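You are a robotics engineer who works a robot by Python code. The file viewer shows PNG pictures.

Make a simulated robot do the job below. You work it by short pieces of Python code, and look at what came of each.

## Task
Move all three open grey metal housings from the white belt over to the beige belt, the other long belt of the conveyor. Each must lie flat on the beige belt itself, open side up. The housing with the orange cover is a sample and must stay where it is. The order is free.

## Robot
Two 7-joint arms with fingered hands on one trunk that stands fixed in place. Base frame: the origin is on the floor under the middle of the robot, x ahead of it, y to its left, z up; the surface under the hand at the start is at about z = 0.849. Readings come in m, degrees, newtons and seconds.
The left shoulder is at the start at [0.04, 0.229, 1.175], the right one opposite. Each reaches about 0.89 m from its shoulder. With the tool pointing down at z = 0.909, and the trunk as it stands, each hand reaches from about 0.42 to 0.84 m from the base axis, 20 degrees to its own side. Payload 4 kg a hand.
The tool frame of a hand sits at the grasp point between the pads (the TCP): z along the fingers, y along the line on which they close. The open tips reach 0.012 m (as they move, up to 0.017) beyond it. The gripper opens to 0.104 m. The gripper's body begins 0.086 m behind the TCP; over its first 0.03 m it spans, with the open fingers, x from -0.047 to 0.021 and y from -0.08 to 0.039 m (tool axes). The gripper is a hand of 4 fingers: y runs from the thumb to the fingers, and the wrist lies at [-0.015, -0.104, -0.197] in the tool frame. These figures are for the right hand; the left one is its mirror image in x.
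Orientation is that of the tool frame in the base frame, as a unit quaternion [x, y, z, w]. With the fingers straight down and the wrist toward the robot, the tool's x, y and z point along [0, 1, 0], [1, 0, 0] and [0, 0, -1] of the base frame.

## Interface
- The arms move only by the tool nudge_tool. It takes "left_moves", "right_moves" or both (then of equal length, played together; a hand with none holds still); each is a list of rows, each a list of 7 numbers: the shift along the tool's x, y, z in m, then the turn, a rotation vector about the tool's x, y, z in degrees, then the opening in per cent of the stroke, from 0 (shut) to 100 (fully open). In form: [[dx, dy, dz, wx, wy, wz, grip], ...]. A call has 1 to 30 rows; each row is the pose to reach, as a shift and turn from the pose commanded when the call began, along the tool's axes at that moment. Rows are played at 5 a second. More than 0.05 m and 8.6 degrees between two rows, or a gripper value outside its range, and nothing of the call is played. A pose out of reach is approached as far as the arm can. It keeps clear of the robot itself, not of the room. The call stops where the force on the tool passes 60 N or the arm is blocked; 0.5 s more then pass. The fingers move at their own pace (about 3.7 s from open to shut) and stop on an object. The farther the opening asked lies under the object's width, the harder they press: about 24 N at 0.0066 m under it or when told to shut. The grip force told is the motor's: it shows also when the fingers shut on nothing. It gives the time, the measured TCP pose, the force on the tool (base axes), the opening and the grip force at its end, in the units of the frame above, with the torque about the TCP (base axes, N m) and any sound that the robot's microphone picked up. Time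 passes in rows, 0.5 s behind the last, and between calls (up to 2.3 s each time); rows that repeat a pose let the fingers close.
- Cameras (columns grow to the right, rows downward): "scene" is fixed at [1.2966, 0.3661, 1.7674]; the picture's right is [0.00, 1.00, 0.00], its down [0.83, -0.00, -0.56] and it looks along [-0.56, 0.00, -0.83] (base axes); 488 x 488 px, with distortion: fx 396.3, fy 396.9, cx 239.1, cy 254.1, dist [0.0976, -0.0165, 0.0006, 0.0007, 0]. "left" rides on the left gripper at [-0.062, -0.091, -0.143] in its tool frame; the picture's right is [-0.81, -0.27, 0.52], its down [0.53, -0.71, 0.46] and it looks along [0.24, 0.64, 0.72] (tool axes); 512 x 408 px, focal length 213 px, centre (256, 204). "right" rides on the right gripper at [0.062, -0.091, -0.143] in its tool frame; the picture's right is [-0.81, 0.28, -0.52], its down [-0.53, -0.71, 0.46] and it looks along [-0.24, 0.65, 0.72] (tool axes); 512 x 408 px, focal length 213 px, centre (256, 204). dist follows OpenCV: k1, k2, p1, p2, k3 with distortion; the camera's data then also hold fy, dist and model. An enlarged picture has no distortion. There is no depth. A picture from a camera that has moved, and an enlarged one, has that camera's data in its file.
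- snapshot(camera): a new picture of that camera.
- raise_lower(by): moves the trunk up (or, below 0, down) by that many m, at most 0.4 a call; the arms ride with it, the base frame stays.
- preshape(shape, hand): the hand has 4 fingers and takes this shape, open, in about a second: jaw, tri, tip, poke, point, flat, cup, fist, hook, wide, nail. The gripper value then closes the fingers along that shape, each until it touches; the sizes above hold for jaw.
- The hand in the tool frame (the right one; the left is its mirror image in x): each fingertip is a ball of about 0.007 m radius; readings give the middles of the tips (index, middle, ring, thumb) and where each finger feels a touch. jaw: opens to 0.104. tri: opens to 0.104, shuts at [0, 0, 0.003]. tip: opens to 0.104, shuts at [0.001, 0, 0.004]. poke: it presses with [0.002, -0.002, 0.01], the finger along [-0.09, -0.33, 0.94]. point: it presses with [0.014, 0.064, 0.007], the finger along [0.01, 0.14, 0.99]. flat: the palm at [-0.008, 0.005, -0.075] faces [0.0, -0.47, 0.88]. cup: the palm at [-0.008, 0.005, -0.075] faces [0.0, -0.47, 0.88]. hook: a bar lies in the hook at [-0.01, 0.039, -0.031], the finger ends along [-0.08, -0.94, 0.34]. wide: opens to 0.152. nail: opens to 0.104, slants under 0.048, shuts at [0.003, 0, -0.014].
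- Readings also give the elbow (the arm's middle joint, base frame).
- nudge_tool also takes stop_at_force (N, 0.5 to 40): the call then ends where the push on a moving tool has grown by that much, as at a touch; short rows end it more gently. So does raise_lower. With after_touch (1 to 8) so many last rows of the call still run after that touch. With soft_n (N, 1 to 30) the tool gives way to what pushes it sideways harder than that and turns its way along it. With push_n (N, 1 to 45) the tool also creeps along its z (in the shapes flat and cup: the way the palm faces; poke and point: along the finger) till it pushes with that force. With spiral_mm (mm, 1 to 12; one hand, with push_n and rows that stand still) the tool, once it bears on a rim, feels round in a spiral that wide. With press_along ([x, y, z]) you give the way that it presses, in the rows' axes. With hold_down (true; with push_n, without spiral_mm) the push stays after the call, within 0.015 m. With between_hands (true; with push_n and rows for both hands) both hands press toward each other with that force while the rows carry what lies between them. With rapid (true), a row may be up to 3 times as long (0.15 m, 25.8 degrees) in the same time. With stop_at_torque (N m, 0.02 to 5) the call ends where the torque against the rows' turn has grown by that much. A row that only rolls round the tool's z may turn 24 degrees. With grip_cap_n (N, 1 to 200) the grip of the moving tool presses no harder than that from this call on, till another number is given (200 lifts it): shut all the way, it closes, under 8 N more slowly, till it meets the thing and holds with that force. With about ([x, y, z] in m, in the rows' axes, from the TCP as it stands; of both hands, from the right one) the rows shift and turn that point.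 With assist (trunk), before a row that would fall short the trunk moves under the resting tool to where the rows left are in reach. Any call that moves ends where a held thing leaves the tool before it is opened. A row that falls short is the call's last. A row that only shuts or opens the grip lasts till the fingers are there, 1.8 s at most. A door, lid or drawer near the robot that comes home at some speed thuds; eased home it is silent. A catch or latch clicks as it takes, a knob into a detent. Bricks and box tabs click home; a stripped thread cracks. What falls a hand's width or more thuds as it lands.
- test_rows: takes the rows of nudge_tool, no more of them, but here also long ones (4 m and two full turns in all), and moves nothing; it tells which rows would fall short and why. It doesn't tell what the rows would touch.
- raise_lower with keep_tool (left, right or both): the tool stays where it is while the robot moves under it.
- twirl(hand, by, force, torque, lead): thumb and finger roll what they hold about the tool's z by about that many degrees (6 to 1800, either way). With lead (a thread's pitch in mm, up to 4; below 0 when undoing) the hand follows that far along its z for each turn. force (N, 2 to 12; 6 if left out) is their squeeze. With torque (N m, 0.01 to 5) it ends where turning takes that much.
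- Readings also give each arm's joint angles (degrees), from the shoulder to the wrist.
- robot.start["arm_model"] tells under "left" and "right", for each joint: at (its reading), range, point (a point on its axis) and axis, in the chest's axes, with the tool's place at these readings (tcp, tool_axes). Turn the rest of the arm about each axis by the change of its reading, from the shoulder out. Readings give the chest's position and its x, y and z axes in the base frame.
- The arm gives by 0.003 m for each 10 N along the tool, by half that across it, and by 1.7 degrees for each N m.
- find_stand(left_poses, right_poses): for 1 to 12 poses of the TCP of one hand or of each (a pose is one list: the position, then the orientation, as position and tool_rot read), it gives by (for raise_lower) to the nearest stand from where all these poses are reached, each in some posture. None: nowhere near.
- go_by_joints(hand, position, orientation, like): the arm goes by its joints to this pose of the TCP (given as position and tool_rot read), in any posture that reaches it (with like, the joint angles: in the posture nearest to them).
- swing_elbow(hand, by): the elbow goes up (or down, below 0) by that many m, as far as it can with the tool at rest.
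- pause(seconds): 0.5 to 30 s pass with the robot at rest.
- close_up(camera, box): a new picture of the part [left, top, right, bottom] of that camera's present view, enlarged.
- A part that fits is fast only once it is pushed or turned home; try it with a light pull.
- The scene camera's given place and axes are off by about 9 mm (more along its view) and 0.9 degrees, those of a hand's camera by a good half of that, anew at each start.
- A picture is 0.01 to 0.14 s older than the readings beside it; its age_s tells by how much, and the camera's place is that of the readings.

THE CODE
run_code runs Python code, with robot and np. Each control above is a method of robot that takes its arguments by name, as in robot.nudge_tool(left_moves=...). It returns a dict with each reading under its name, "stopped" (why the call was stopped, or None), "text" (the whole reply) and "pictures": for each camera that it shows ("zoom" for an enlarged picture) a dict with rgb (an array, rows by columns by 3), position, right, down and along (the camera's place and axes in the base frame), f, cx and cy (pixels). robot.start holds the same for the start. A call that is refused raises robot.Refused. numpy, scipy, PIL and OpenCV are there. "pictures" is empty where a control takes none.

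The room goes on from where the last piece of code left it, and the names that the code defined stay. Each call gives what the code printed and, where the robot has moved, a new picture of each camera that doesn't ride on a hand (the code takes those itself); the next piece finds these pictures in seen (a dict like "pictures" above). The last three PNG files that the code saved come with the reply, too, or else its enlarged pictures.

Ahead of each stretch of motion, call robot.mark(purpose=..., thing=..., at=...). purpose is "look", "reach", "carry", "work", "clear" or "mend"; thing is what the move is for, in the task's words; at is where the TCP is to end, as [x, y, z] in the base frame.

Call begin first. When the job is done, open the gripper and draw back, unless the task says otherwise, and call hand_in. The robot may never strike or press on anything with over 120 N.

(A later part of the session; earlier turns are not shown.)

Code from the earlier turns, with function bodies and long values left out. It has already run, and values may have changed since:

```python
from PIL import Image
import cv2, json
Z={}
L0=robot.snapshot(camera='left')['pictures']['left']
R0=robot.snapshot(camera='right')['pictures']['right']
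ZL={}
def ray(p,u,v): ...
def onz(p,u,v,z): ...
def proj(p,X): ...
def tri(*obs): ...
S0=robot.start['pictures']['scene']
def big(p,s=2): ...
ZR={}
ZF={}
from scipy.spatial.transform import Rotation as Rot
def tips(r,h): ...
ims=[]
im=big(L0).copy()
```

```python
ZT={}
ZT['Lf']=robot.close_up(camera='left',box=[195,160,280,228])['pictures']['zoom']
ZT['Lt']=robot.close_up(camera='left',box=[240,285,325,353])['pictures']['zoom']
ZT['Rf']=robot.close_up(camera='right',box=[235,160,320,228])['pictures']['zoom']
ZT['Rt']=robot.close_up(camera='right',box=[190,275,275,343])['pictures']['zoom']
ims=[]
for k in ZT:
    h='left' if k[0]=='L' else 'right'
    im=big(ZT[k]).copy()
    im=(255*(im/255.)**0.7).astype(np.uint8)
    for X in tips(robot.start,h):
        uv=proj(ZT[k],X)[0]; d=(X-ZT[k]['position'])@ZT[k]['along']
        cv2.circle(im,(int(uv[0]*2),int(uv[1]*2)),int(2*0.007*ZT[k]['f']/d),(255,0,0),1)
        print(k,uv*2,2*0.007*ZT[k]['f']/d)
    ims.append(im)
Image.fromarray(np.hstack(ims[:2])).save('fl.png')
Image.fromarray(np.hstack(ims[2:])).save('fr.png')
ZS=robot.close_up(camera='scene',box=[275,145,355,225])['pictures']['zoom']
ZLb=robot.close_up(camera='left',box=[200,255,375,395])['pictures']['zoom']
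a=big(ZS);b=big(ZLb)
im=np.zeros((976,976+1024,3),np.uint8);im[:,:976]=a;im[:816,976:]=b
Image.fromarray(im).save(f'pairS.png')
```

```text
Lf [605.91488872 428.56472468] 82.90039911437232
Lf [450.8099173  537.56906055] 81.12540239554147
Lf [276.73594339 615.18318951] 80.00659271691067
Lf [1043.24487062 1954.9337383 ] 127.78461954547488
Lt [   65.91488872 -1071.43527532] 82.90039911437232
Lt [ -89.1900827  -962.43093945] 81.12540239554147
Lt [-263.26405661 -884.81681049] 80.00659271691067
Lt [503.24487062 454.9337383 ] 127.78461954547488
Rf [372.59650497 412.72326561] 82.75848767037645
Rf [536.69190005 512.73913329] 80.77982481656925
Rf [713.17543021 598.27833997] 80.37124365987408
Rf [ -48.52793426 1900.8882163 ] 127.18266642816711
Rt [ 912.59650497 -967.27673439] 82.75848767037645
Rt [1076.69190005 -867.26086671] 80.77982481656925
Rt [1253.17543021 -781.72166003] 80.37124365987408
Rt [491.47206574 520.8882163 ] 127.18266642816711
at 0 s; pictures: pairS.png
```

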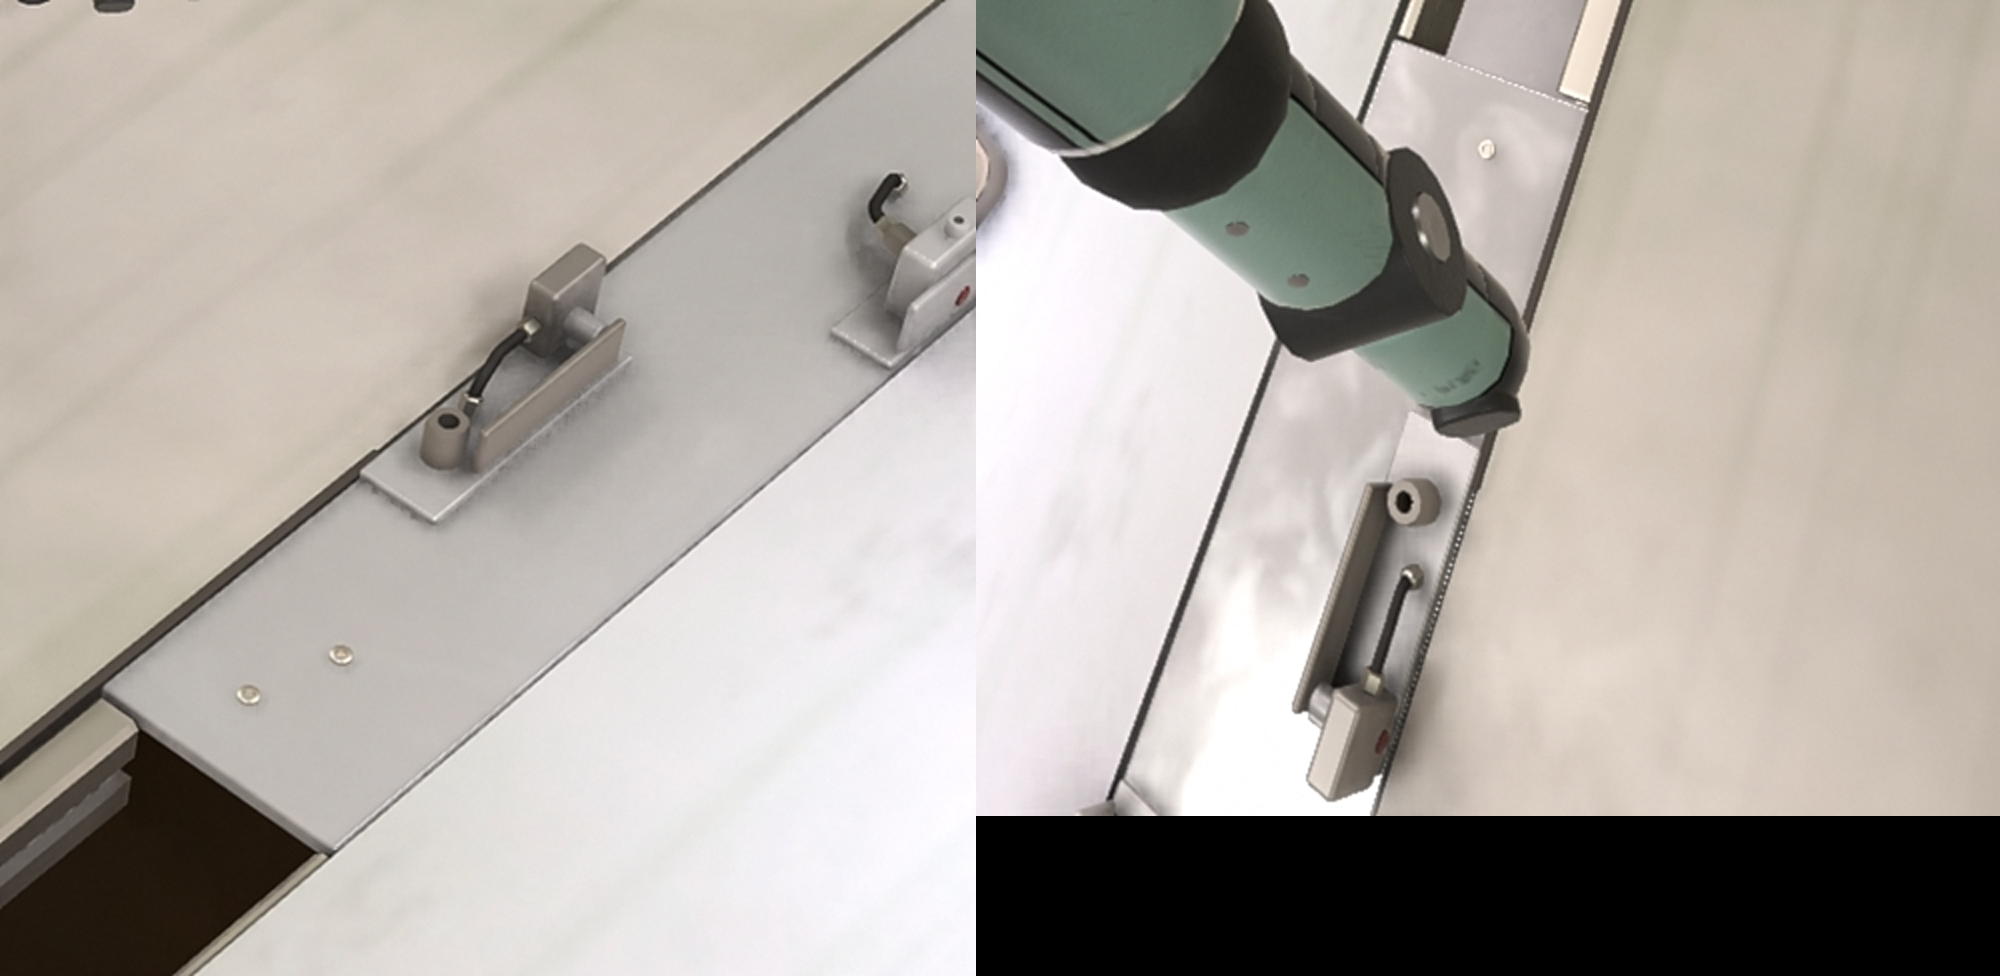

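View /workdir/runs/start0/fl.png

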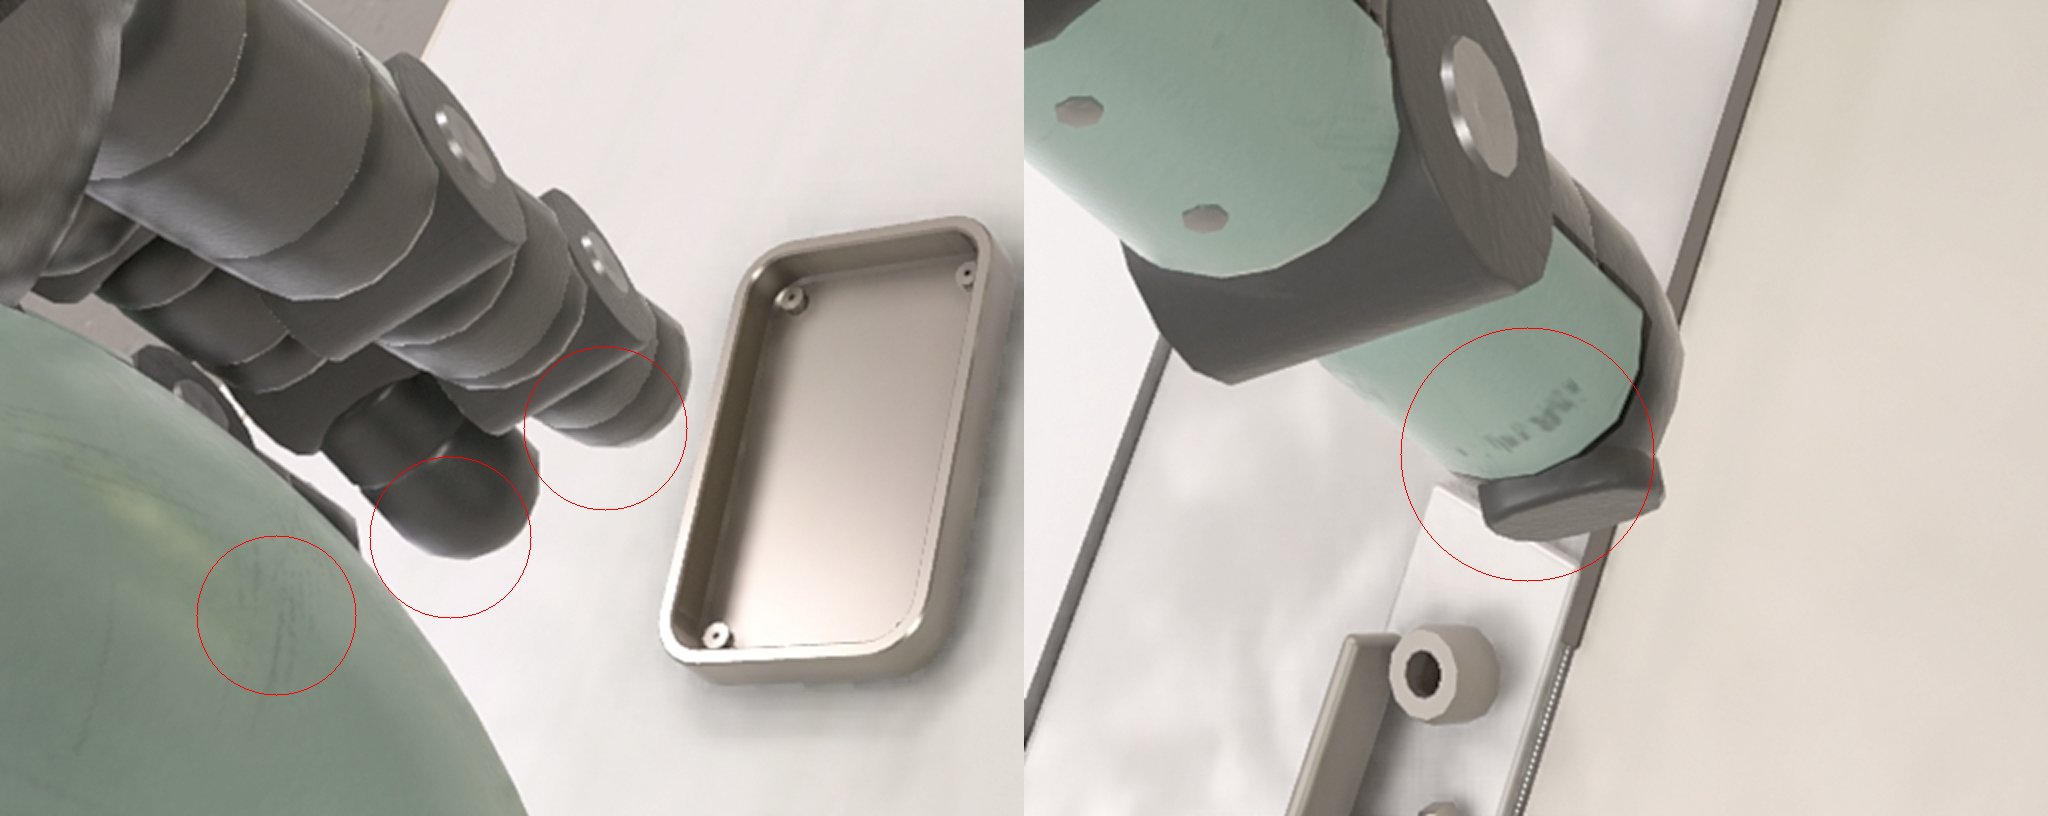

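View /workdir/runs/start0/fr.png

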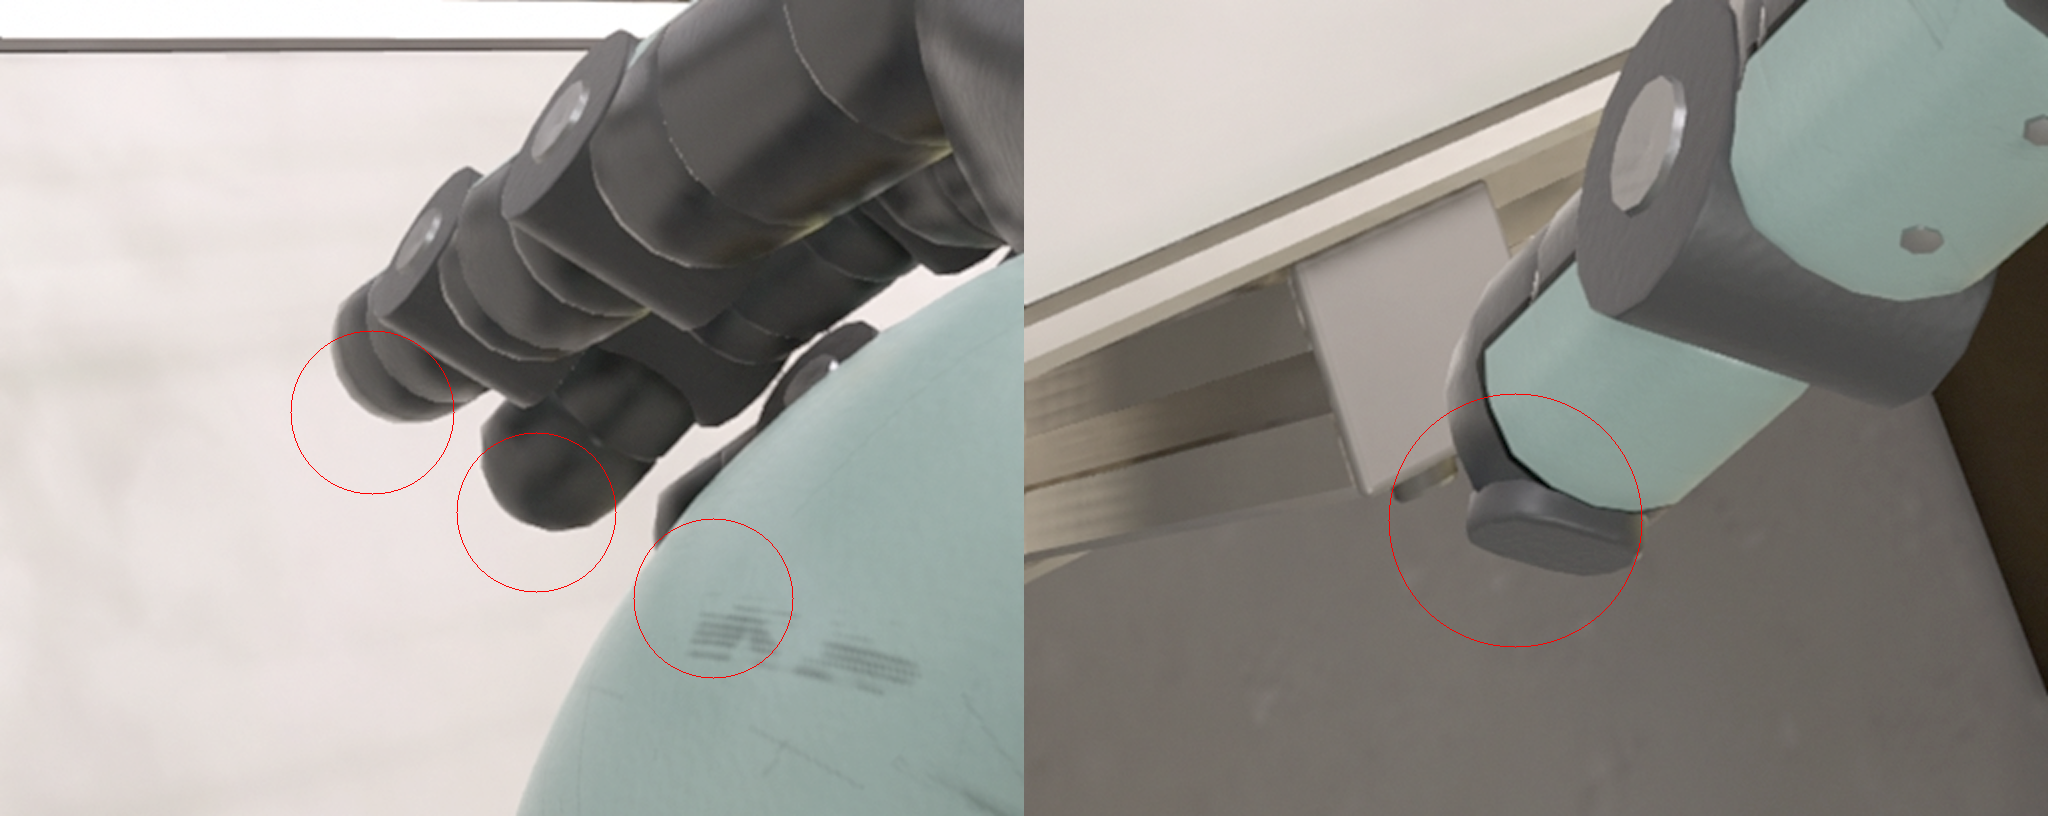

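```python
from scipy.optimize import least_squares
def corr(p,c):
    M=np.stack([p['right'],p['down'],p['along']],1)
    q=dict(p); q['position']=np.array(p['position'])+M@c[:3]
    M2=M@Rot.from_rotvec(c[3:]).as_matrix()
    q['right'],q['down'],q['along']=M2.T
    return q
tl=tips(robot.start,'left');tr=tips(robot.start,'right')
known=[('s',ZF['L'],tl[0],(360,655),12),('s',ZF['L'],tl[1],(452,662),12),('s',ZF['L'],tl[2],(542,650),12),
('s',ZF['R'],tr[0],(592,805),12),('s',ZF['R'],tr[1],(492,808),12),('s',ZF['R'],tr[2],(381,797),12),('s',ZF['R'],tr[3],(690,280),10),
('l',ZT['Lf'],tl[0],(612,368),25),('l',ZT['Lf'],tl[1],(460,480),25),('l',ZT['Lt'],tl[3],(530,400),40),
('r',ZT['Rf'],tr[0],(410,345),25),('r',ZT['Rf'],tr[1],(560,452),25),('r',ZT['Rt'],tr[3],(550,440),40)]
# bosses: sign along long axis, sign along short axis (short = long rotated +90)
boss=[('s',Z['A'],'A',(-1,1),(378,306)),('s',Z['A'],'A',(1,1),(731,514)),('s',Z['A'],'A',(1,-1),(607,686)),('s',Z['A'],'A',(-1,-1),(251,469)),
('l',ZL['A'],'A',(-1,-1),(705,306)),('l',ZL['A'],'A',(1,-1),(368,394)),('r',ZR['A'],'A',(1,-1),(417,223)),
('s',Z['B'],'B',(-1,-1),(497,316)),('s',Z['B'],'B',(-1,1),(683,407)),('s',Z['B'],'B',(1,1),(498,686)),('s',Z['B'],'B',(1,-1),(307,588)),
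('l',ZL['B'],'B',(1,1),(470,252)),('l',ZL['B'],'B',(1,-1),(658,228)),('l',ZL['B'],'B',(-1,1),(391,611)),
('s',Z['C'],'C',(-1,1),(451,327)),('s',Z['C'],'C',(1,1),(693,593)),('s',Z['C'],'C',(-1,-1),(289,397)),
('l',ZL['C'],'C',(1,-1),(499,196)),('l',ZL['C'],'C',(1,1),(370,367)),('l',ZL['C'],'C',(-1,1),(525,644))]
free=[[('s',ZS,(248,693),2),('l',ZLb,(510,149),2)],[('s',ZS,(449,421),2),('l',ZLb,(428,502),2)],[('s',ZS,(331,851),4),('l',ZLb,(420,39),3)],
[('s',ZS,(104,690),4),('l',ZLb,(612,107),3)],[('s',ZS,(436,520),3),('l',ZLb,(434,411),3)]]
def ocent(p):
    hsv=cv2.cvtColor(p['rgb'],cv2.COLOR_RGB2HSV)
    m=((hsv[...,0]>10)&(hsv[...,0]<20)&(hsv[...,1]>130)&(hsv[...,2]>170)).astype(np.uint8)
    n,lab,st,ce=cv2.connectedComponentsWithStats(m);i=1+np.argmax(st[1:,4]);return (ce[i]+0.5)*2
print(ocent(S0),ocent(L0),ocent(R0))
free.append([('s',S0,ocent(S0),2),('l',L0,ocent(L0),2),('r',R0,ocent(R0),2)])
def unpack(x):
    return dict(s=x[:6],l=x[6:12],r=x[12:18]),{n:x[18+3*i:21+3*i] for i,n in enumerate('ABC')},x[27:30],x[30:].reshape(-1,3)
def bpt(h,dims,sg):
    c,s=np.cos(h[2]),np.sin(h[2]);a,b=dims[0]*sg[0],dims[1]*sg[1]
    return np.array([h[0]+c*a-s*b,h[1]+s*a+c*b,dims[2]])
def res(x):
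    C,H,dims,F=unpack(x);r=[]
    r+=list(C['s']/np.array([.007,.007,.012,.012,.012,.012]))
    for k in 'lr': r+=list(C[k]/np.array([.004,.004,.006,.007,.007,.007]))
    for k,p,X,uv,sg in known: r+=list((2*proj(corr(p,C[k]),X)[0]-uv)/sg)
    for k,p,n,sg,uv in boss: r+=list((2*proj(corr(p,C[k]),bpt(H[n],dims,sg))[0]-uv)/2.)
    for X,ob in zip(F,free):
        for k,p,uv,sg in ob: r+=list((2*proj(corr(p,C[k]),X)[0]-uv)/sg)
    return np.array(r)
x0=np.r_[np.zeros(18),[.8,.39,1.0],[.67,.52,-.5],[.57,.78,.5],[.04,.025,.855],np.concatenate([tri(*[(p,uv[0]/2,uv[1]/2) for k,p,uv,sg in ob])[0] for ob in free])]
sol=least_squares(res,x0,x_scale=0.01)
np.set_printoptions(precision=4,suppress=True,linewidth=160)
C,H,dims,F=unpack(sol.x);sd=np.sqrt(np.diag(np.linalg.inv(sol.jac.T@sol.jac)))
print(sol.cost,C);print({n:(h[:2],np.degrees(h[2])) for n,h in H.items()},dims);print(F);print(sd[18:30]);print(sol.fun.round(1))
```

```text
[295.06253909 837.76797999] [622.25259516  98.72318339] [444.17391304 190.91304348]
10.511334019079737 {'s': array([ 0.0001, -0.0128, -0.0008,  0.0134,  0.    , -0.    ]), 'l': array([-0.001 ,  0.0035, -0.001 , -0.0008,  0.0012,  0.0111]), 'r': array([-0.0024,  0.0045, -0.0028, -0.0011, -0.0022, -0.0035])}
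{'A': (array([0.791 , 0.3892]), np.float64(55.59983777984836)), 'B': (array([0.6568, 0.5158]), np.float64(-32.6953273051681)), 'C': (array([0.5649, 0.7805]), np.float64(26.6171522530674))} [0.0398 0.0214 0.8562]
[[0.4566 0.5425 0.8517]
 [0.3748 0.5999 0.8653]
 [0.5063 0.5594 0.8491]
 [0.4538 0.5065 0.8499]
 [0.3977 0.5959 0.8524]
 [1.0838 0.1692 0.8596]]
[0.0012 0.0011 0.0051 0.0013 0.0011 0.0048 0.0018 0.0018 0.0054 0.0001 0.0001 0.0016]
[ 0.  -1.8 -0.1  1.1  0.  -0.  -0.3  0.9 -0.2 -0.1  0.2  1.6 -0.6  1.1 -0.5 -0.2 -0.3 -0.5 -0.   0.1 -0.  -0.3  0.3  0.1  0.1 -0.6 -0.4 -0.2 -0.1 -0.6  0.1
  0.   0.1  0.8  0.   0.7  0.  -0.6 -0.2  0.6  0.3  0.3 -0.2 -0.8  0.5  0.5 -0.2 -0.  -0.1 -0.6  0.1  0.4  0.5  0.2 -0.4 -0.5 -0.1  0.1  0.1 -0.  -0.   0.
 -0.3 -0.1  0.2  0.2  0.5  0.4 -0.3 -0.5 -0.2  0.3  0.2 -0.   0.1 -0.3 -0.1  0.1  0.1 -0.6 -0.2  0.1  0.2  0.3  0.  -0.   0.  -0.  -0.3  0.1 -0.3  0.1  0.2
 -0.   0.2 -0.1 -0.   0.  -0.   0.  -0.3  0.1 -0.3  0.2 -0.4 -0.4 -0.7  1.2  0.9 -0.2]
at 0 s; pictures: none, as the robot has not moved
```

```python
def outline(h,L,W,r,z,n=8):
    pts=[]
    for k,(sx,sy) in enumerate([(1,1),(-1,1),(-1,-1),(1,-1)]):
        for t in np.linspace(k*np.pi/2,(k+1)*np.pi/2,n):
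            pts.append([sx*(L/2-r)+r*np.cos(t),sy*(W/2-r)+r*np.sin(t)])
    pts=np.array(pts);c,s=np.cos(h[2]),np.sin(h[2])
    return np.c_[pts@np.array([[c,s],[-s,c]])+h[:2],np.full(len(pts),z)]
def loc(h,X):
    c,s=np.cos(h[2]),np.sin(h[2]);d=X[:2]-h[:2];return np.array([c*d[0]+s*d[1],-s*d[0]+c*d[1]])
rim=[('s',Z['A'],'A',[(590,353),(270,345),(205,445),(385,248),(780,500),(720,610)]),
('l',ZL['B'],'B',[(560,178),(376,400),(470,640),(640,167),(331,600)]),
('s',Z['C'],'C',[(620,430),(350,308),(747,580),(445,274),(640,645)]),
('r',ZR['A'],'A',[(200,92),(620,415),(400,680),(714,640)]),
('l',ZL['C'],'C',[(380,245),(388,540),(312,378)])]
def rr(x):
    L,W,r,z=x;o=[]
    for k,p,n,pts in rim:
        for u,v in pts:
            q=np.abs(loc(H[n],onz(corr(p,C[k]),u/2,v/2,z)))-[L/2-r,W/2-r]
            o.append(np.linalg.norm(np.maximum(q,0))+min(max(q),0)-r)
    return np.array(o)*1000
s2=least_squares(rr,[.1,.063,.01,.864]);print(s2.x,s2.fun.round(1))
HL,HW,HR,HZ=s2.x
ims=[]
for k,p,n in [('s',Z['C'],'C'),('r',ZR['A'],'A')]:
    im=big(p).copy()
    for z,col in((HZ,(255,0,0)),(0.849,(0,0,255))):
        cv2.polylines(im,[(2*proj(corr(p,C[k]),outline(H[n],HL,HW,HR,z))).round().astype(np.int32)],True,col,1)
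    ims.append(im[:816])
Image.fromarray(np.hstack(ims)).save('ov.png')
def topview(p,z=0.849,x0=0.0,x1=1.2,y0=-0.2,y1=1.1,s=1000):
    xs=np.arange(x0,x1,1/s);ys=np.arange(y0,y1,1/s)
    X,Y=np.meshgrid(xs,ys,indexing='ij')
    uv=proj(p,np.c_[X.ravel(),Y.ravel(),np.full(X.size,z)]).reshape(*X.shape,2).astype(np.float32)-0.5
    im=cv2.remap(p['rgb'],uv[...,0],uv[...,1],cv2.INTER_CUBIC)
    for x in np.arange(x0,x1,.1):
        i=int(round((x-x0)*s));cv2.line(im,(0,i),(im.shape[1],i),(0,120,255),1);cv2.putText(im,f'x{x:.1f}',(2,i+14),0,.5,(255,0,0),1)
    for y in np.arange(y0,y1,.1):
        i=int(round((y-y0)*s));cv2.line(im,(i,0),(i,im.shape[0]),(0,120,255),1);cv2.putText(im,f'y{y:.1f}',(i+2,30),0,.5,(255,0,0),1)
    return im
Image.fromarray(topview(corr(S0,C['s']))).save('top.png')
```

```text
[0.0996 0.0618 0.0131 0.8635] [ 1.   0.   0.1  0.4  0.2  0.7 -0.4 -0.3  0.3 -0.6 -0.2 -1.4 -0.   0.  -0.2 -0.9 -0.4  0.9 -0.4  0.2  1.6 -0.3 -0.3]
at 0 s; pictures: ov.png, top.png
```

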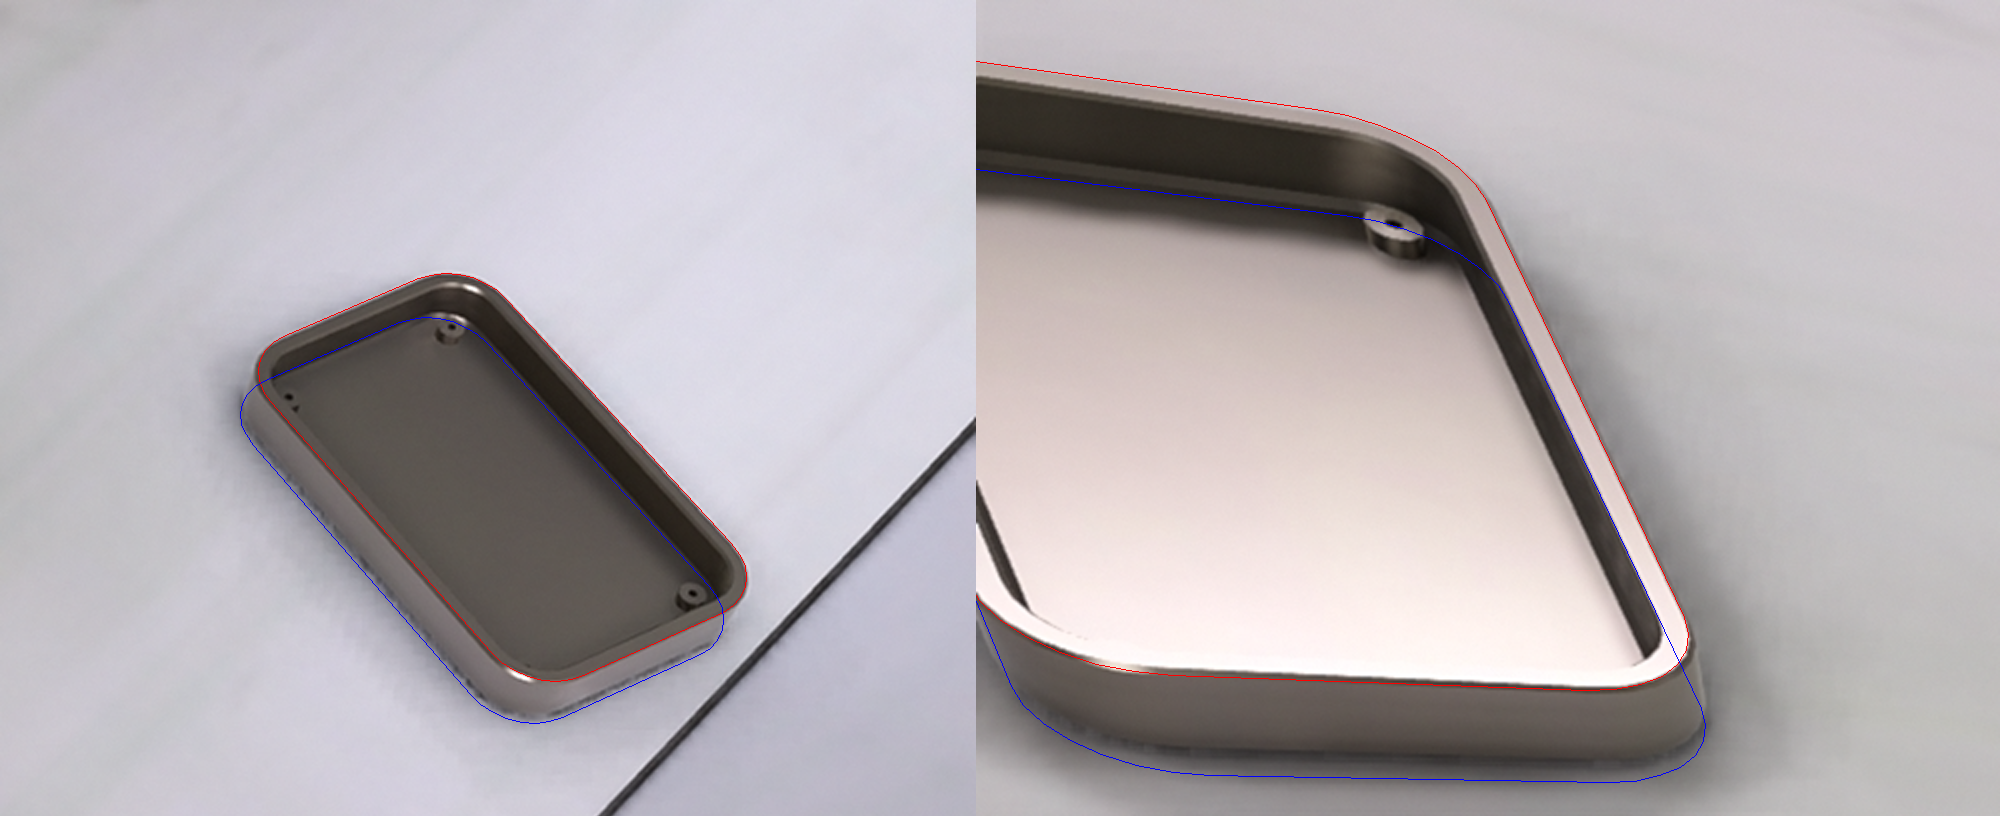

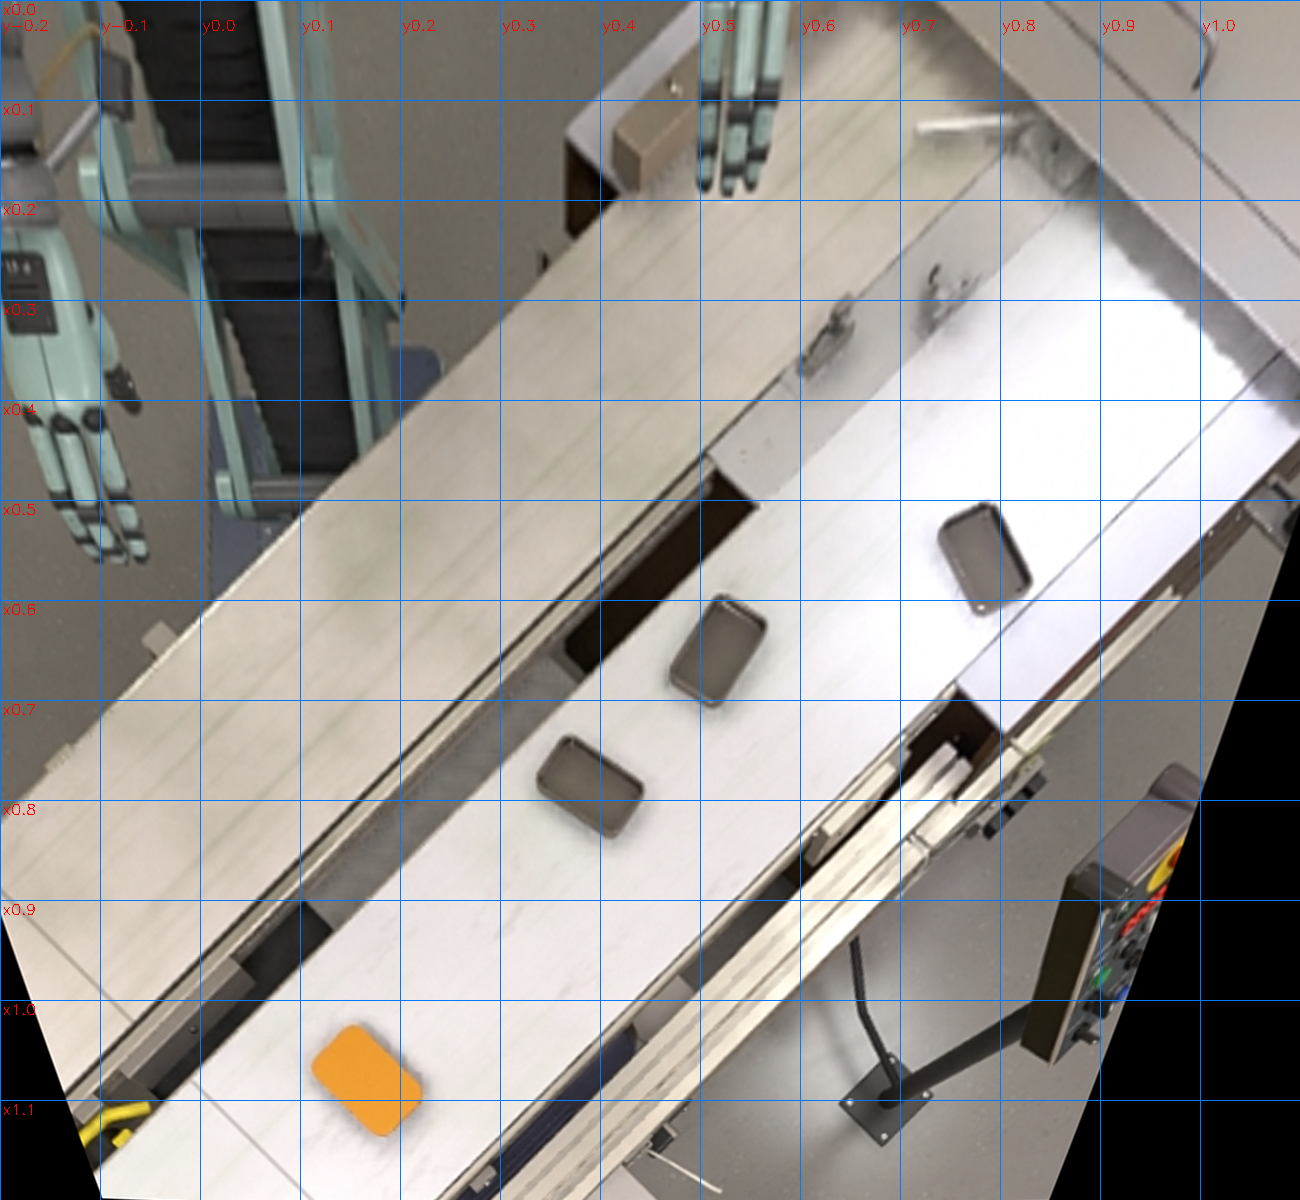

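```python
AM=robot.start['arm_model']['left']
P=np.array(AM['point']);AX=np.array(AM['axis']);AX/=np.linalg.norm(AX,axis=1)[:,None]
q0=np.array(AM['at']);RG=np.array(AM['range'])
CH=np.array(robot.start['chest position']);CA=np.array(robot.start['chest axes']).T
def fk(q,dz=0,ch=None,ca=None,full=False):
    ch=CH if ch is None else ch; ca=CA if ca is None else ca
    R=np.eye(3);t=np.zeros(3);pts=[]
    for i in range(7):
        pts.append(ca@(R@P[i]+t)+ch+[0,0,dz])
        Ri=Rot.from_rotvec(AX[i]*np.radians(q[i]-q0[i])).as_matrix()
        t=t+R@(P[i]-Ri@P[i]);R=R@Ri
    p=ca@(R@np.array(AM['tcp'])+t)+ch+[0,0,dz];M=ca@R@np.array(AM['tool_axes']).T
    return (p,M,np.array(pts)) if full else (p,M)
print(fk(q0,full=True))
for e in (2,10,15,20,25,30,40,50):
    q=q0.copy();q[3]=e;p,M,pts=fk(q,full=True);print(e,np.linalg.norm(pts[5]-pts[1]),M.T@(pts[5]-p))
def ori(th,ty=0,tx=0):
    # th: heading of tool y; ty>0 leans the wrist toward tool +x; tx>0 leans the wrist toward tool -y
    t=np.radians(th);y=np.array([np.cos(t),np.sin(t),0]);z=np.array([0,0,-1.]);x=np.cross(y,z)
    return Rot.from_matrix(np.stack([x,y,z],1))*Rot.from_rotvec([-np.radians(tx),0,0])*Rot.from_rotvec([0,-np.radians(ty),0])
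WR=np.array([0.015,-0.104,-0.197])
print(ori(0,10,0).apply(WR),ori(0,0,10).apply(WR))
for n,th,tys in [('A',-34.4,(0,-10,-15,-20,-25)),('A',55.6,(0,7,12)),('B',57.3,(0,)),('C',116.6,(10,20,25,30)),('C',26.6,(0,-5,-10))]:
    for ty in tys:
        R=ori(th,ty,1.5);p=np.r_[H[n][:2],0.864];w=p+R.apply(WR)
        r=robot.find_stand(left_poses=[list(p)+list(R.as_quat())])
        print(n,th,ty,round(np.linalg.norm(w[:2]-[.04,.229]),3),round(w[2],3),r['text'])
```

```text
(array([0.3961, 0.4738, 1.1   ]), array([[-0.006 ,  0.9999,  0.0122],
       [ 1.    ,  0.0059,  0.0019],
       [ 0.0018,  0.0122, -0.9999]]), array([[0.0401, 0.1579, 1.175 ],
       [0.0401, 0.2288, 1.175 ],
       [0.0382, 0.3278, 1.1451],
       [0.0583, 0.5643, 1.0928],
       [0.1404, 0.5588, 1.1588],
       [0.2892, 0.4878, 1.2959],
       [0.3229, 0.4881, 1.2525]]))
2 0.6609379038526242 [ 0.015  -0.1045 -0.1972]
10 0.6627727939157448 [ 0.015  -0.1045 -0.1972]
15 0.662282924384112 [ 0.015  -0.1045 -0.1972]
20 0.6605347649314782 [ 0.015  -0.1045 -0.1972]
25 0.6575316630164884 [ 0.015  -0.1045 -0.1972]
30 0.6532793696533725 [ 0.015  -0.1045 -0.1972]
40 0.6410621647682913 [ 0.015  -0.1045 -0.1972]
50 0.6239767356254193 [ 0.015  -0.1045 -0.1972]
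[-0.104   0.049   0.1914] [-0.1366  0.015   0.1759]
A -34.4 0 0.709 1.058 by: None
A -34.4 -10 0.682 1.058 by: None
A -34.4 -15 0.668 1.055 by: None
A -34.4 -20 0.656 1.051 by: None
A -34.4 -25 0.643 1.046 by: None
A 55.6 0 0.681 1.058 by: None
A 55.6 7 0.664 1.055 by: None
A 55.6 12 0.652 1.051 by: None
B 57.3 0 0.582 1.058 by: -0.1
C 116.6 10 0.684 1.053 by: None
C 116.6 20 0.652 1.041 by: None
C 116.6 25 0.637 1.033 by: None
C 116.6 30 0.623 1.024 by: -0.1
C 26.6 0 0.666 1.058 by: None
C 26.6 -5 0.659 1.059 by: None
C 26.6 -10 0.652 1.058 by: None
at 0 s; pictures: scene
```

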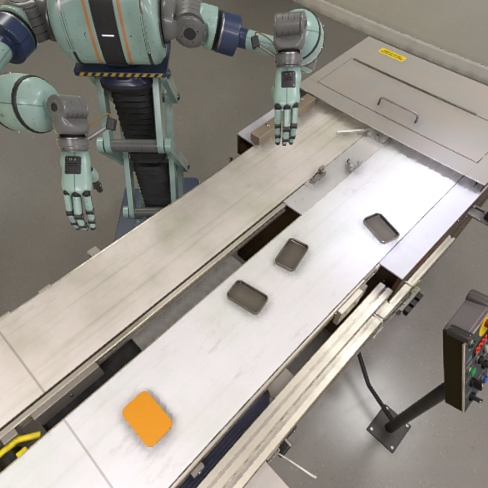

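```python
cur_p=np.array(robot.start['left_position']);cur_R=Rot.from_quat(robot.start['left_tool_rot'])
def row(p,R,g,p0=None,R0=None):
    p0=cur_p if p0 is None else p0;R0=cur_R if R0 is None else R0
    return [float(v) for v in np.r_[R0.inv().apply(np.array(p)-p0),np.degrees((R0.inv()*R).as_rotvec()),g]]
for n,th,tys in [('A',-34.4,(0,-15,-20,-25,-30)),('A',55.6,(0,7,12)),('B',57.3,(0,)),('C',116.6,(10,20,25,30)),('C',26.6,(0,-5,-10))]:
    for ty in tys:
        R=ori(th,ty,1.5);p=np.r_[H[n][:2],0.864];w=p+R.apply(WR)
        r=robot.test_rows(left_moves=[row(p+[-.03,-.02,.06],R,80),row(p,R,80)])
        print(n,th,ty,round(np.linalg.norm(w[:2]-[.04,.229]),3),round(np.linalg.norm(w-[.04,.229,1.175]),3),r['text'])
```

```text
A -34.4 0 0.709 0.719 left hand would fall short: row 1, 2 (row 1: the arm is stretched; short by 0.012 m and 1.0 degrees; no clear posture reaches the last pose from here; with assist the robot looks for a place from which the rows are in reach)
left fingertips at the last pose, as now bent (base frame): [[0.834, 0.352, 0.865], [0.844, 0.366, 0.864], [0.855, 0.379, 0.868], [0.741, 0.423, 0.862]]
A -34.4 -15 0.668 0.679 left hand would fall short: row 2 (row 2: the arm is stretched; short by 0.022 m and 0.0 degrees; no clear posture reaches the last pose from here; with assist the robot looks for a place from which the rows are in reach)
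left fingertips at the last pose, as now bent (base frame): [[0.835, 0.353, 0.863], [0.845, 0.366, 0.867], [0.854, 0.379, 0.875], [0.741, 0.424, 0.862]]
A -34.4 -20 0.656 0.667 left hand would fall short: row 2 (row 2: the arm is stretched; short by 0.003 m and 0.0 degrees; another posture of the arm reaches the last pose; with assist the robot looks for a place from which the rows are in reach)
left fingertips at the last pose, as now bent (base frame): [[0.835, 0.353, 0.863], [0.845, 0.366, 0.868], [0.854, 0.378, 0.877], [0.741, 0.424, 0.862]]
A -34.4 -25 0.643 0.656 every row is in reach
left fingertips at the last pose, as now bent (base frame): [[0.835, 0.354, 0.862], [0.845, 0.366, 0.869], [0.853, 0.377, 0.88], [0.741, 0.424, 0.863]]
A -34.4 -30 0.631 0.646 every row is in reach
left fingertips at the last pose, as now bent (base frame): [[0.835, 0.354, 0.862], [0.845, 0.366, 0.87], [0.852, 0.376, 0.882], [0.741, 0.424, 0.863]]
A 55.6 0 0.681 0.691 left hand would fall short: row 2 (row 2: the arm is stretched; short by 0.044 m and 0.0 degrees; no clear posture reaches the last pose from here; with assist the robot looks for a place from which the rows are in reach)
left fingertips at the last pose, as now bent (base frame): [[0.827, 0.434, 0.865], [0.814, 0.445, 0.864], [0.8, 0.455, 0.868], [0.756, 0.341, 0.862]]
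A 55.6 7 0.664 0.674 left hand would fall short: row 2 (row 2: the arm is stretched; short by 0.015 m and 0.0 degrees; the last pose is in reach with the trunk moved by -0.1 m; with assist the robot looks for a place from which the rows are in reach)
left fingertips at the last pose, as now bent (base frame): [[0.827, 0.434, 0.865], [0.814, 0.445, 0.862], [0.8, 0.455, 0.864], [0.756, 0.341, 0.862]]
A 55.6 12 0.652 0.663 every row is in reach
left fingertips at the last pose, as now bent (base frame): [[0.828, 0.434, 0.866], [0.815, 0.444, 0.861], [0.801, 0.455, 0.862], [0.757, 0.341, 0.862]]
B 57.3 0 0.582 0.593 every row is in reach
left fingertips at the last pose, as now bent (base frame): [[0.692, 0.562, 0.864], [0.678, 0.572, 0.863], [0.664, 0.582, 0.867], [0.623, 0.467, 0.862]]
C 116.6 10 0.684 0.695 left hand would fall short: row 2 (row 2: the arm is stretched; short by 0.045 m and 0.0 degrees; no clear posture reaches the last pose from here; with assist the robot looks for a place from which the rows are in reach)
left fingertips at the last pose, as now bent (base frame): [[0.543, 0.836, 0.865], [0.527, 0.829, 0.861], [0.511, 0.822, 0.862], [0.59, 0.728, 0.862]]
C 116.6 20 0.652 0.666 every row is in reach
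left fingertips at the last pose, as now bent (base frame): [[0.543, 0.836, 0.866], [0.528, 0.83, 0.859], [0.512, 0.823, 0.857], [0.59, 0.729, 0.862]]
C 116.6 25 0.637 0.653 every row is in reach
left fingertips at the last pose, as now bent (base frame): [[0.543, 0.836, 0.866], [0.529, 0.83, 0.858], [0.513, 0.823, 0.855], [0.59, 0.729, 0.862]]
C 116.6 30 0.623 0.641 every row is in reach
left fingertips at the last pose, as now bent (base frame): [[0.543, 0.836, 0.867], [0.53, 0.83, 0.858], [0.514, 0.824, 0.853], [0.59, 0.729, 0.862]]
C 26.6 0 0.666 0.676 left hand would fall short: row 2 (row 2: the arm is stretched; short by 0.018 m and 0.0 degrees; the last pose is in reach with the trunk moved by -0.1 m; with assist the robot looks for a place from which the rows are in reach)
left fingertips at the last pose, as now bent (base frame): [[0.617, 0.802, 0.864], [0.611, 0.817, 0.863], [0.604, 0.833, 0.867], [0.51, 0.754, 0.862]]
C 26.6 -5 0.659 0.669 left hand would fall short: row 2 (row 2: the arm is stretched; short by 0.006 m and 0.0 degrees; the last pose is in reach with the trunk moved by -0.05 m; with assist the robot looks for a place from which the rows are in reach)
left fingertips at the last pose, as now bent (base frame): [[0.617, 0.802, 0.863], [0.611, 0.818, 0.864], [0.604, 0.833, 0.869], [0.51, 0.755, 0.862]]
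C 26.6 -10 0.652 0.663 every row is in reach
left fingertips at the last pose, as now bent (base frame): [[0.617, 0.802, 0.863], [0.61, 0.818, 0.865], [0.604, 0.832, 0.872], [0.51, 0.755, 0.862]]
at 0 s; pictures: scene
```

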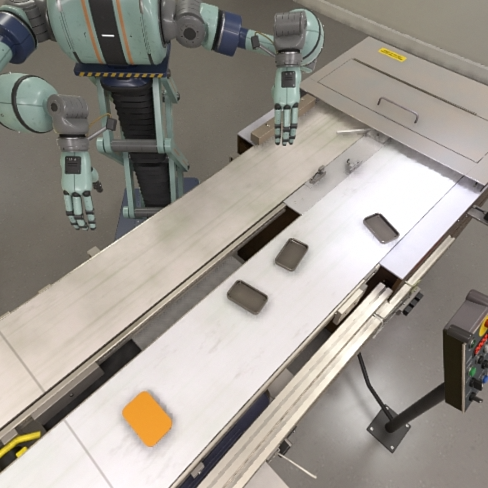

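```python
from scipy.spatial.transform import Slerp
cur_g=100.
def bez(ctrl,t):
    c=[np.array(v,float) for v in ctrl]
    while len(c)>1: c=[(1-t)*a+t*b for a,b in zip(c[:-1],c[1:])]
    return c[0]
def ss(t,a=0,b=1):
    u=np.clip((t-a)/(b-a),0,1);return u*u*(3-2*u)
def plan(ctrl,R1,g1,rw=(0,1),gw=(0,1),dmax=0.042,amax=7.5,nmin=3,p0=None,R0=None,g0=None):
    p0=cur_p if p0 is None else p0;R0=cur_R if R0 is None else R0;g0=cur_g if g0 is None else g0
    sl=Slerp([0,1],Rot.concatenate([R0,R1]))
    for n in range(nmin,31):
        ts=np.arange(0,n+1)/n
        ps=[bez([p0]+list(ctrl),ss(t)) for t in ts];Rs=[sl(ss(t,*rw)) for t in ts]
        if max(np.linalg.norm(a-b) for a,b in zip(ps,ps[1:]))<=dmax and max(np.degrees((a.inv()*b).magnitude()) for a,b in zip(Rs,Rs[1:]))<=amax: break
    return [(p,R,g0+(g1-g0)*ss(t,*gw)) for p,R,t in zip(ps,Rs,ts)][1:]
def rows(pl): return [row(*x) for x in pl]
def show(r):
    for k in ('stopped','clock','left_position','left_tool_rot','left_wrist_force','left_torque','left_width','left_finger_force','left_fingertips','left_joint angles','left_elbow','chest position'): print(k,r.get(k))
    for k in r:
        if k not in robot.start: print(k,r[k])
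    print('tips',tips(r,'left'))
def go(pl,**kw):
    global cur_p,cur_R,cur_g,last
    r=robot.nudge_tool(left_moves=rows(pl),**kw);last=r
    if r['stopped']: cur_p=np.array(r['left_position']);cur_R=Rot.from_quat(r['left_tool_rot']);cur_g=pl[-1][2]
    else: cur_p,cur_R,cur_g=pl[-1]
    show(r);print('cmd',cur_p,'rot err',np.degrees((cur_R.inv()*Rot.from_quat(r['left_tool_rot'])).as_rotvec()))
    return r
RB=ori(np.degrees(H['B'][2])+90,3,1)
gB=np.r_[H['B'][:2],0.862]-RB.apply([0.005,0,0])*[1,1,0]
pre=gB+[0,0,0.05]
pl=plan([pre+[-.03,0,.10],pre],RB,82,rw=(0,.9))
t=robot.test_rows(left_moves=rows(pl));print(len(pl),t['text'])
if t['text'].startswith('every'):
    robot.mark(purpose='reach',thing='middle open grey housing',at=[float(v) for v in gB])
    r=go(pl)
    L1=robot.snapshot(camera='left')['pictures']['left']
    im=big(L1).copy()
    for n in 'ABC': cv2.polylines(im,[(2*proj(corr(L1,C['l']),outline(H[n],HL,HW,HR,HZ))).round().astype(np.int32)],True,(255,0,0),1)
    Image.fromarray(im).save('l2.png')
```

```text
13 every row is in reach
left fingertips at the last pose, as now bent (base frame): [[0.696, 0.559, 0.912], [0.682, 0.569, 0.91], [0.668, 0.579, 0.913], [0.627, 0.464, 0.911]]
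stopped None
clock 3.9
left_position [0.6587, 0.5133, 0.9121]
left_tool_rot [0.279, 0.96, 0.0, 0.028]
left_wrist_force [0.3, 0.2, 0.3]
left_torque [0.01, 0.01, 0.0]
left_width 0.0868
left_finger_force 0.0
left_fingertips [[-0.0063, 0.045, 0.0058], [0.0107, 0.0481, 0.0044], [0.0272, 0.0509, 0.0003], [0.0002, -0.0434, 0.0041]]
left_joint angles [-62.9, 138.0, 25.6, 73.1, 80.5, -46.9, 97.1]
left_elbow [0.2906, 0.4499, 1.2738]
chest position [0.0162, 0.0001, 1.1747]
left joints allow a turn about the tool's z of [40.0, -10.0]
tips [[0.6884 0.5478 0.9074]
 [0.6757 0.5596 0.9079]
 [0.6631 0.5708 0.9111]
 [0.6355 0.4767 0.9073]]
cmd [0.661  0.5131 0.912 ] rot err [ 0.0884 -0.0763 -0.3141]
at 4 s; pictures: scene, l2.png
```

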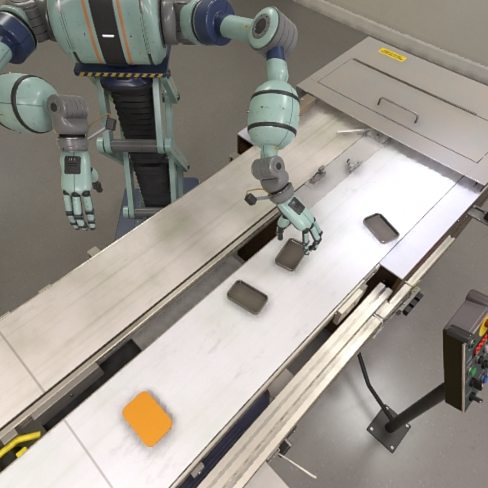

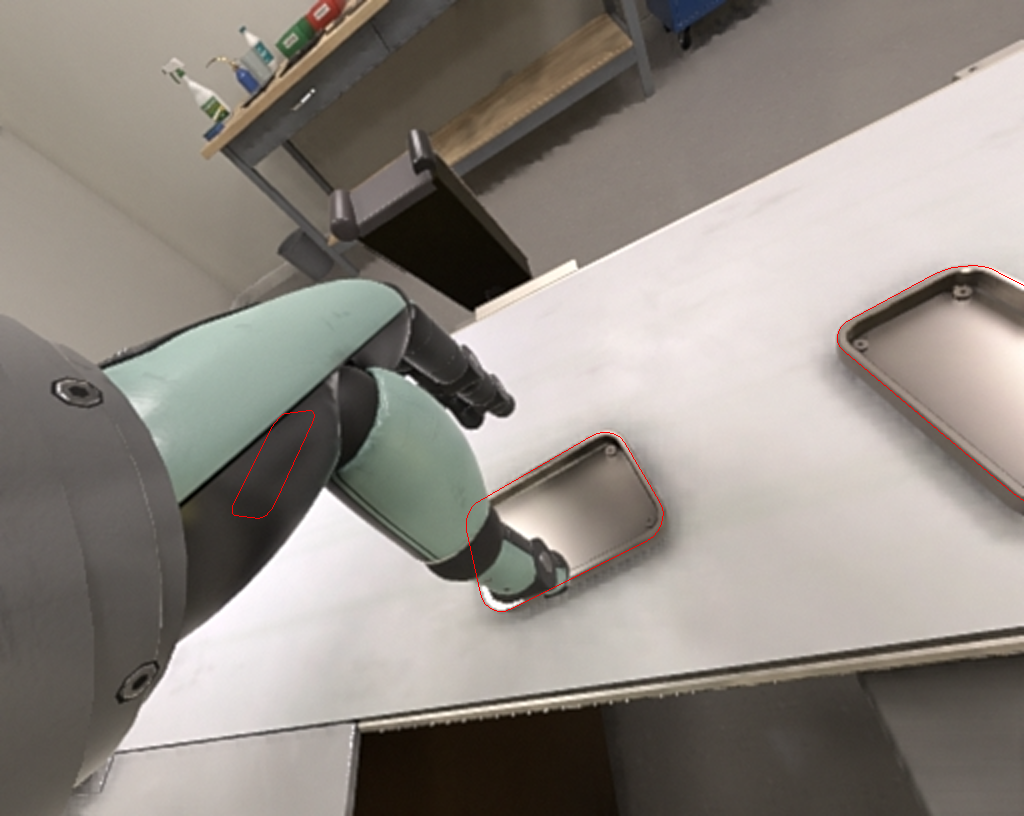

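```python
ZB2=robot.close_up(camera='left',box=[245,200,365,296])['pictures']['zoom']
ZA2=robot.close_up(camera='left',box=[392,115,512,211])['pictures']['zoom']
sn=robot.snapshot(camera='left');print(sn['text'])
Image.fromarray(np.hstack([big(ZB2),big(ZA2)])).save('b2.png')
for p,n in((ZB2,'B'),(ZA2,'A')):
    for sg in [(1,1),(1,-1),(-1,1),(-1,-1)]: print(n,sg,2*proj(corr(p,C['l']),bpt(H[n],dims,sg)))
ZH=robot.close_up(camera='scene',box=[255,195,335,275])['pictures']['zoom']
im=big(ZH).copy()
for X in tips(sn if 'left_position' in sn else last,'left'):
    q=corr(ZH,C['s']);uv=proj(q,X)[0]; d=(X-q['position'])@q['along']
    cv2.circle(im,(int(uv[0]*2),int(uv[1]*2)),int(2*0.007*q['f']/d),(255,0,0),1)
Image.fromarray(im).save('h.png')
```

```text
taken
B (1, 1) [[506.1397 220.3921]]
B (1, -1) [[669.9818 520.5507]]
B (-1, 1) [[-13.908 511.751]]
B (-1, -1) [[ 69.9839 826.7956]]
A (1, 1) [[321.7049 489.7163]]
A (1, -1) [[755.7284 266.8179]]
A (-1, 1) [[1116.1576 1129.4814]]
A (-1, -1) [[1779.5472  866.0637]]
at 4 s; pictures: h.png
```

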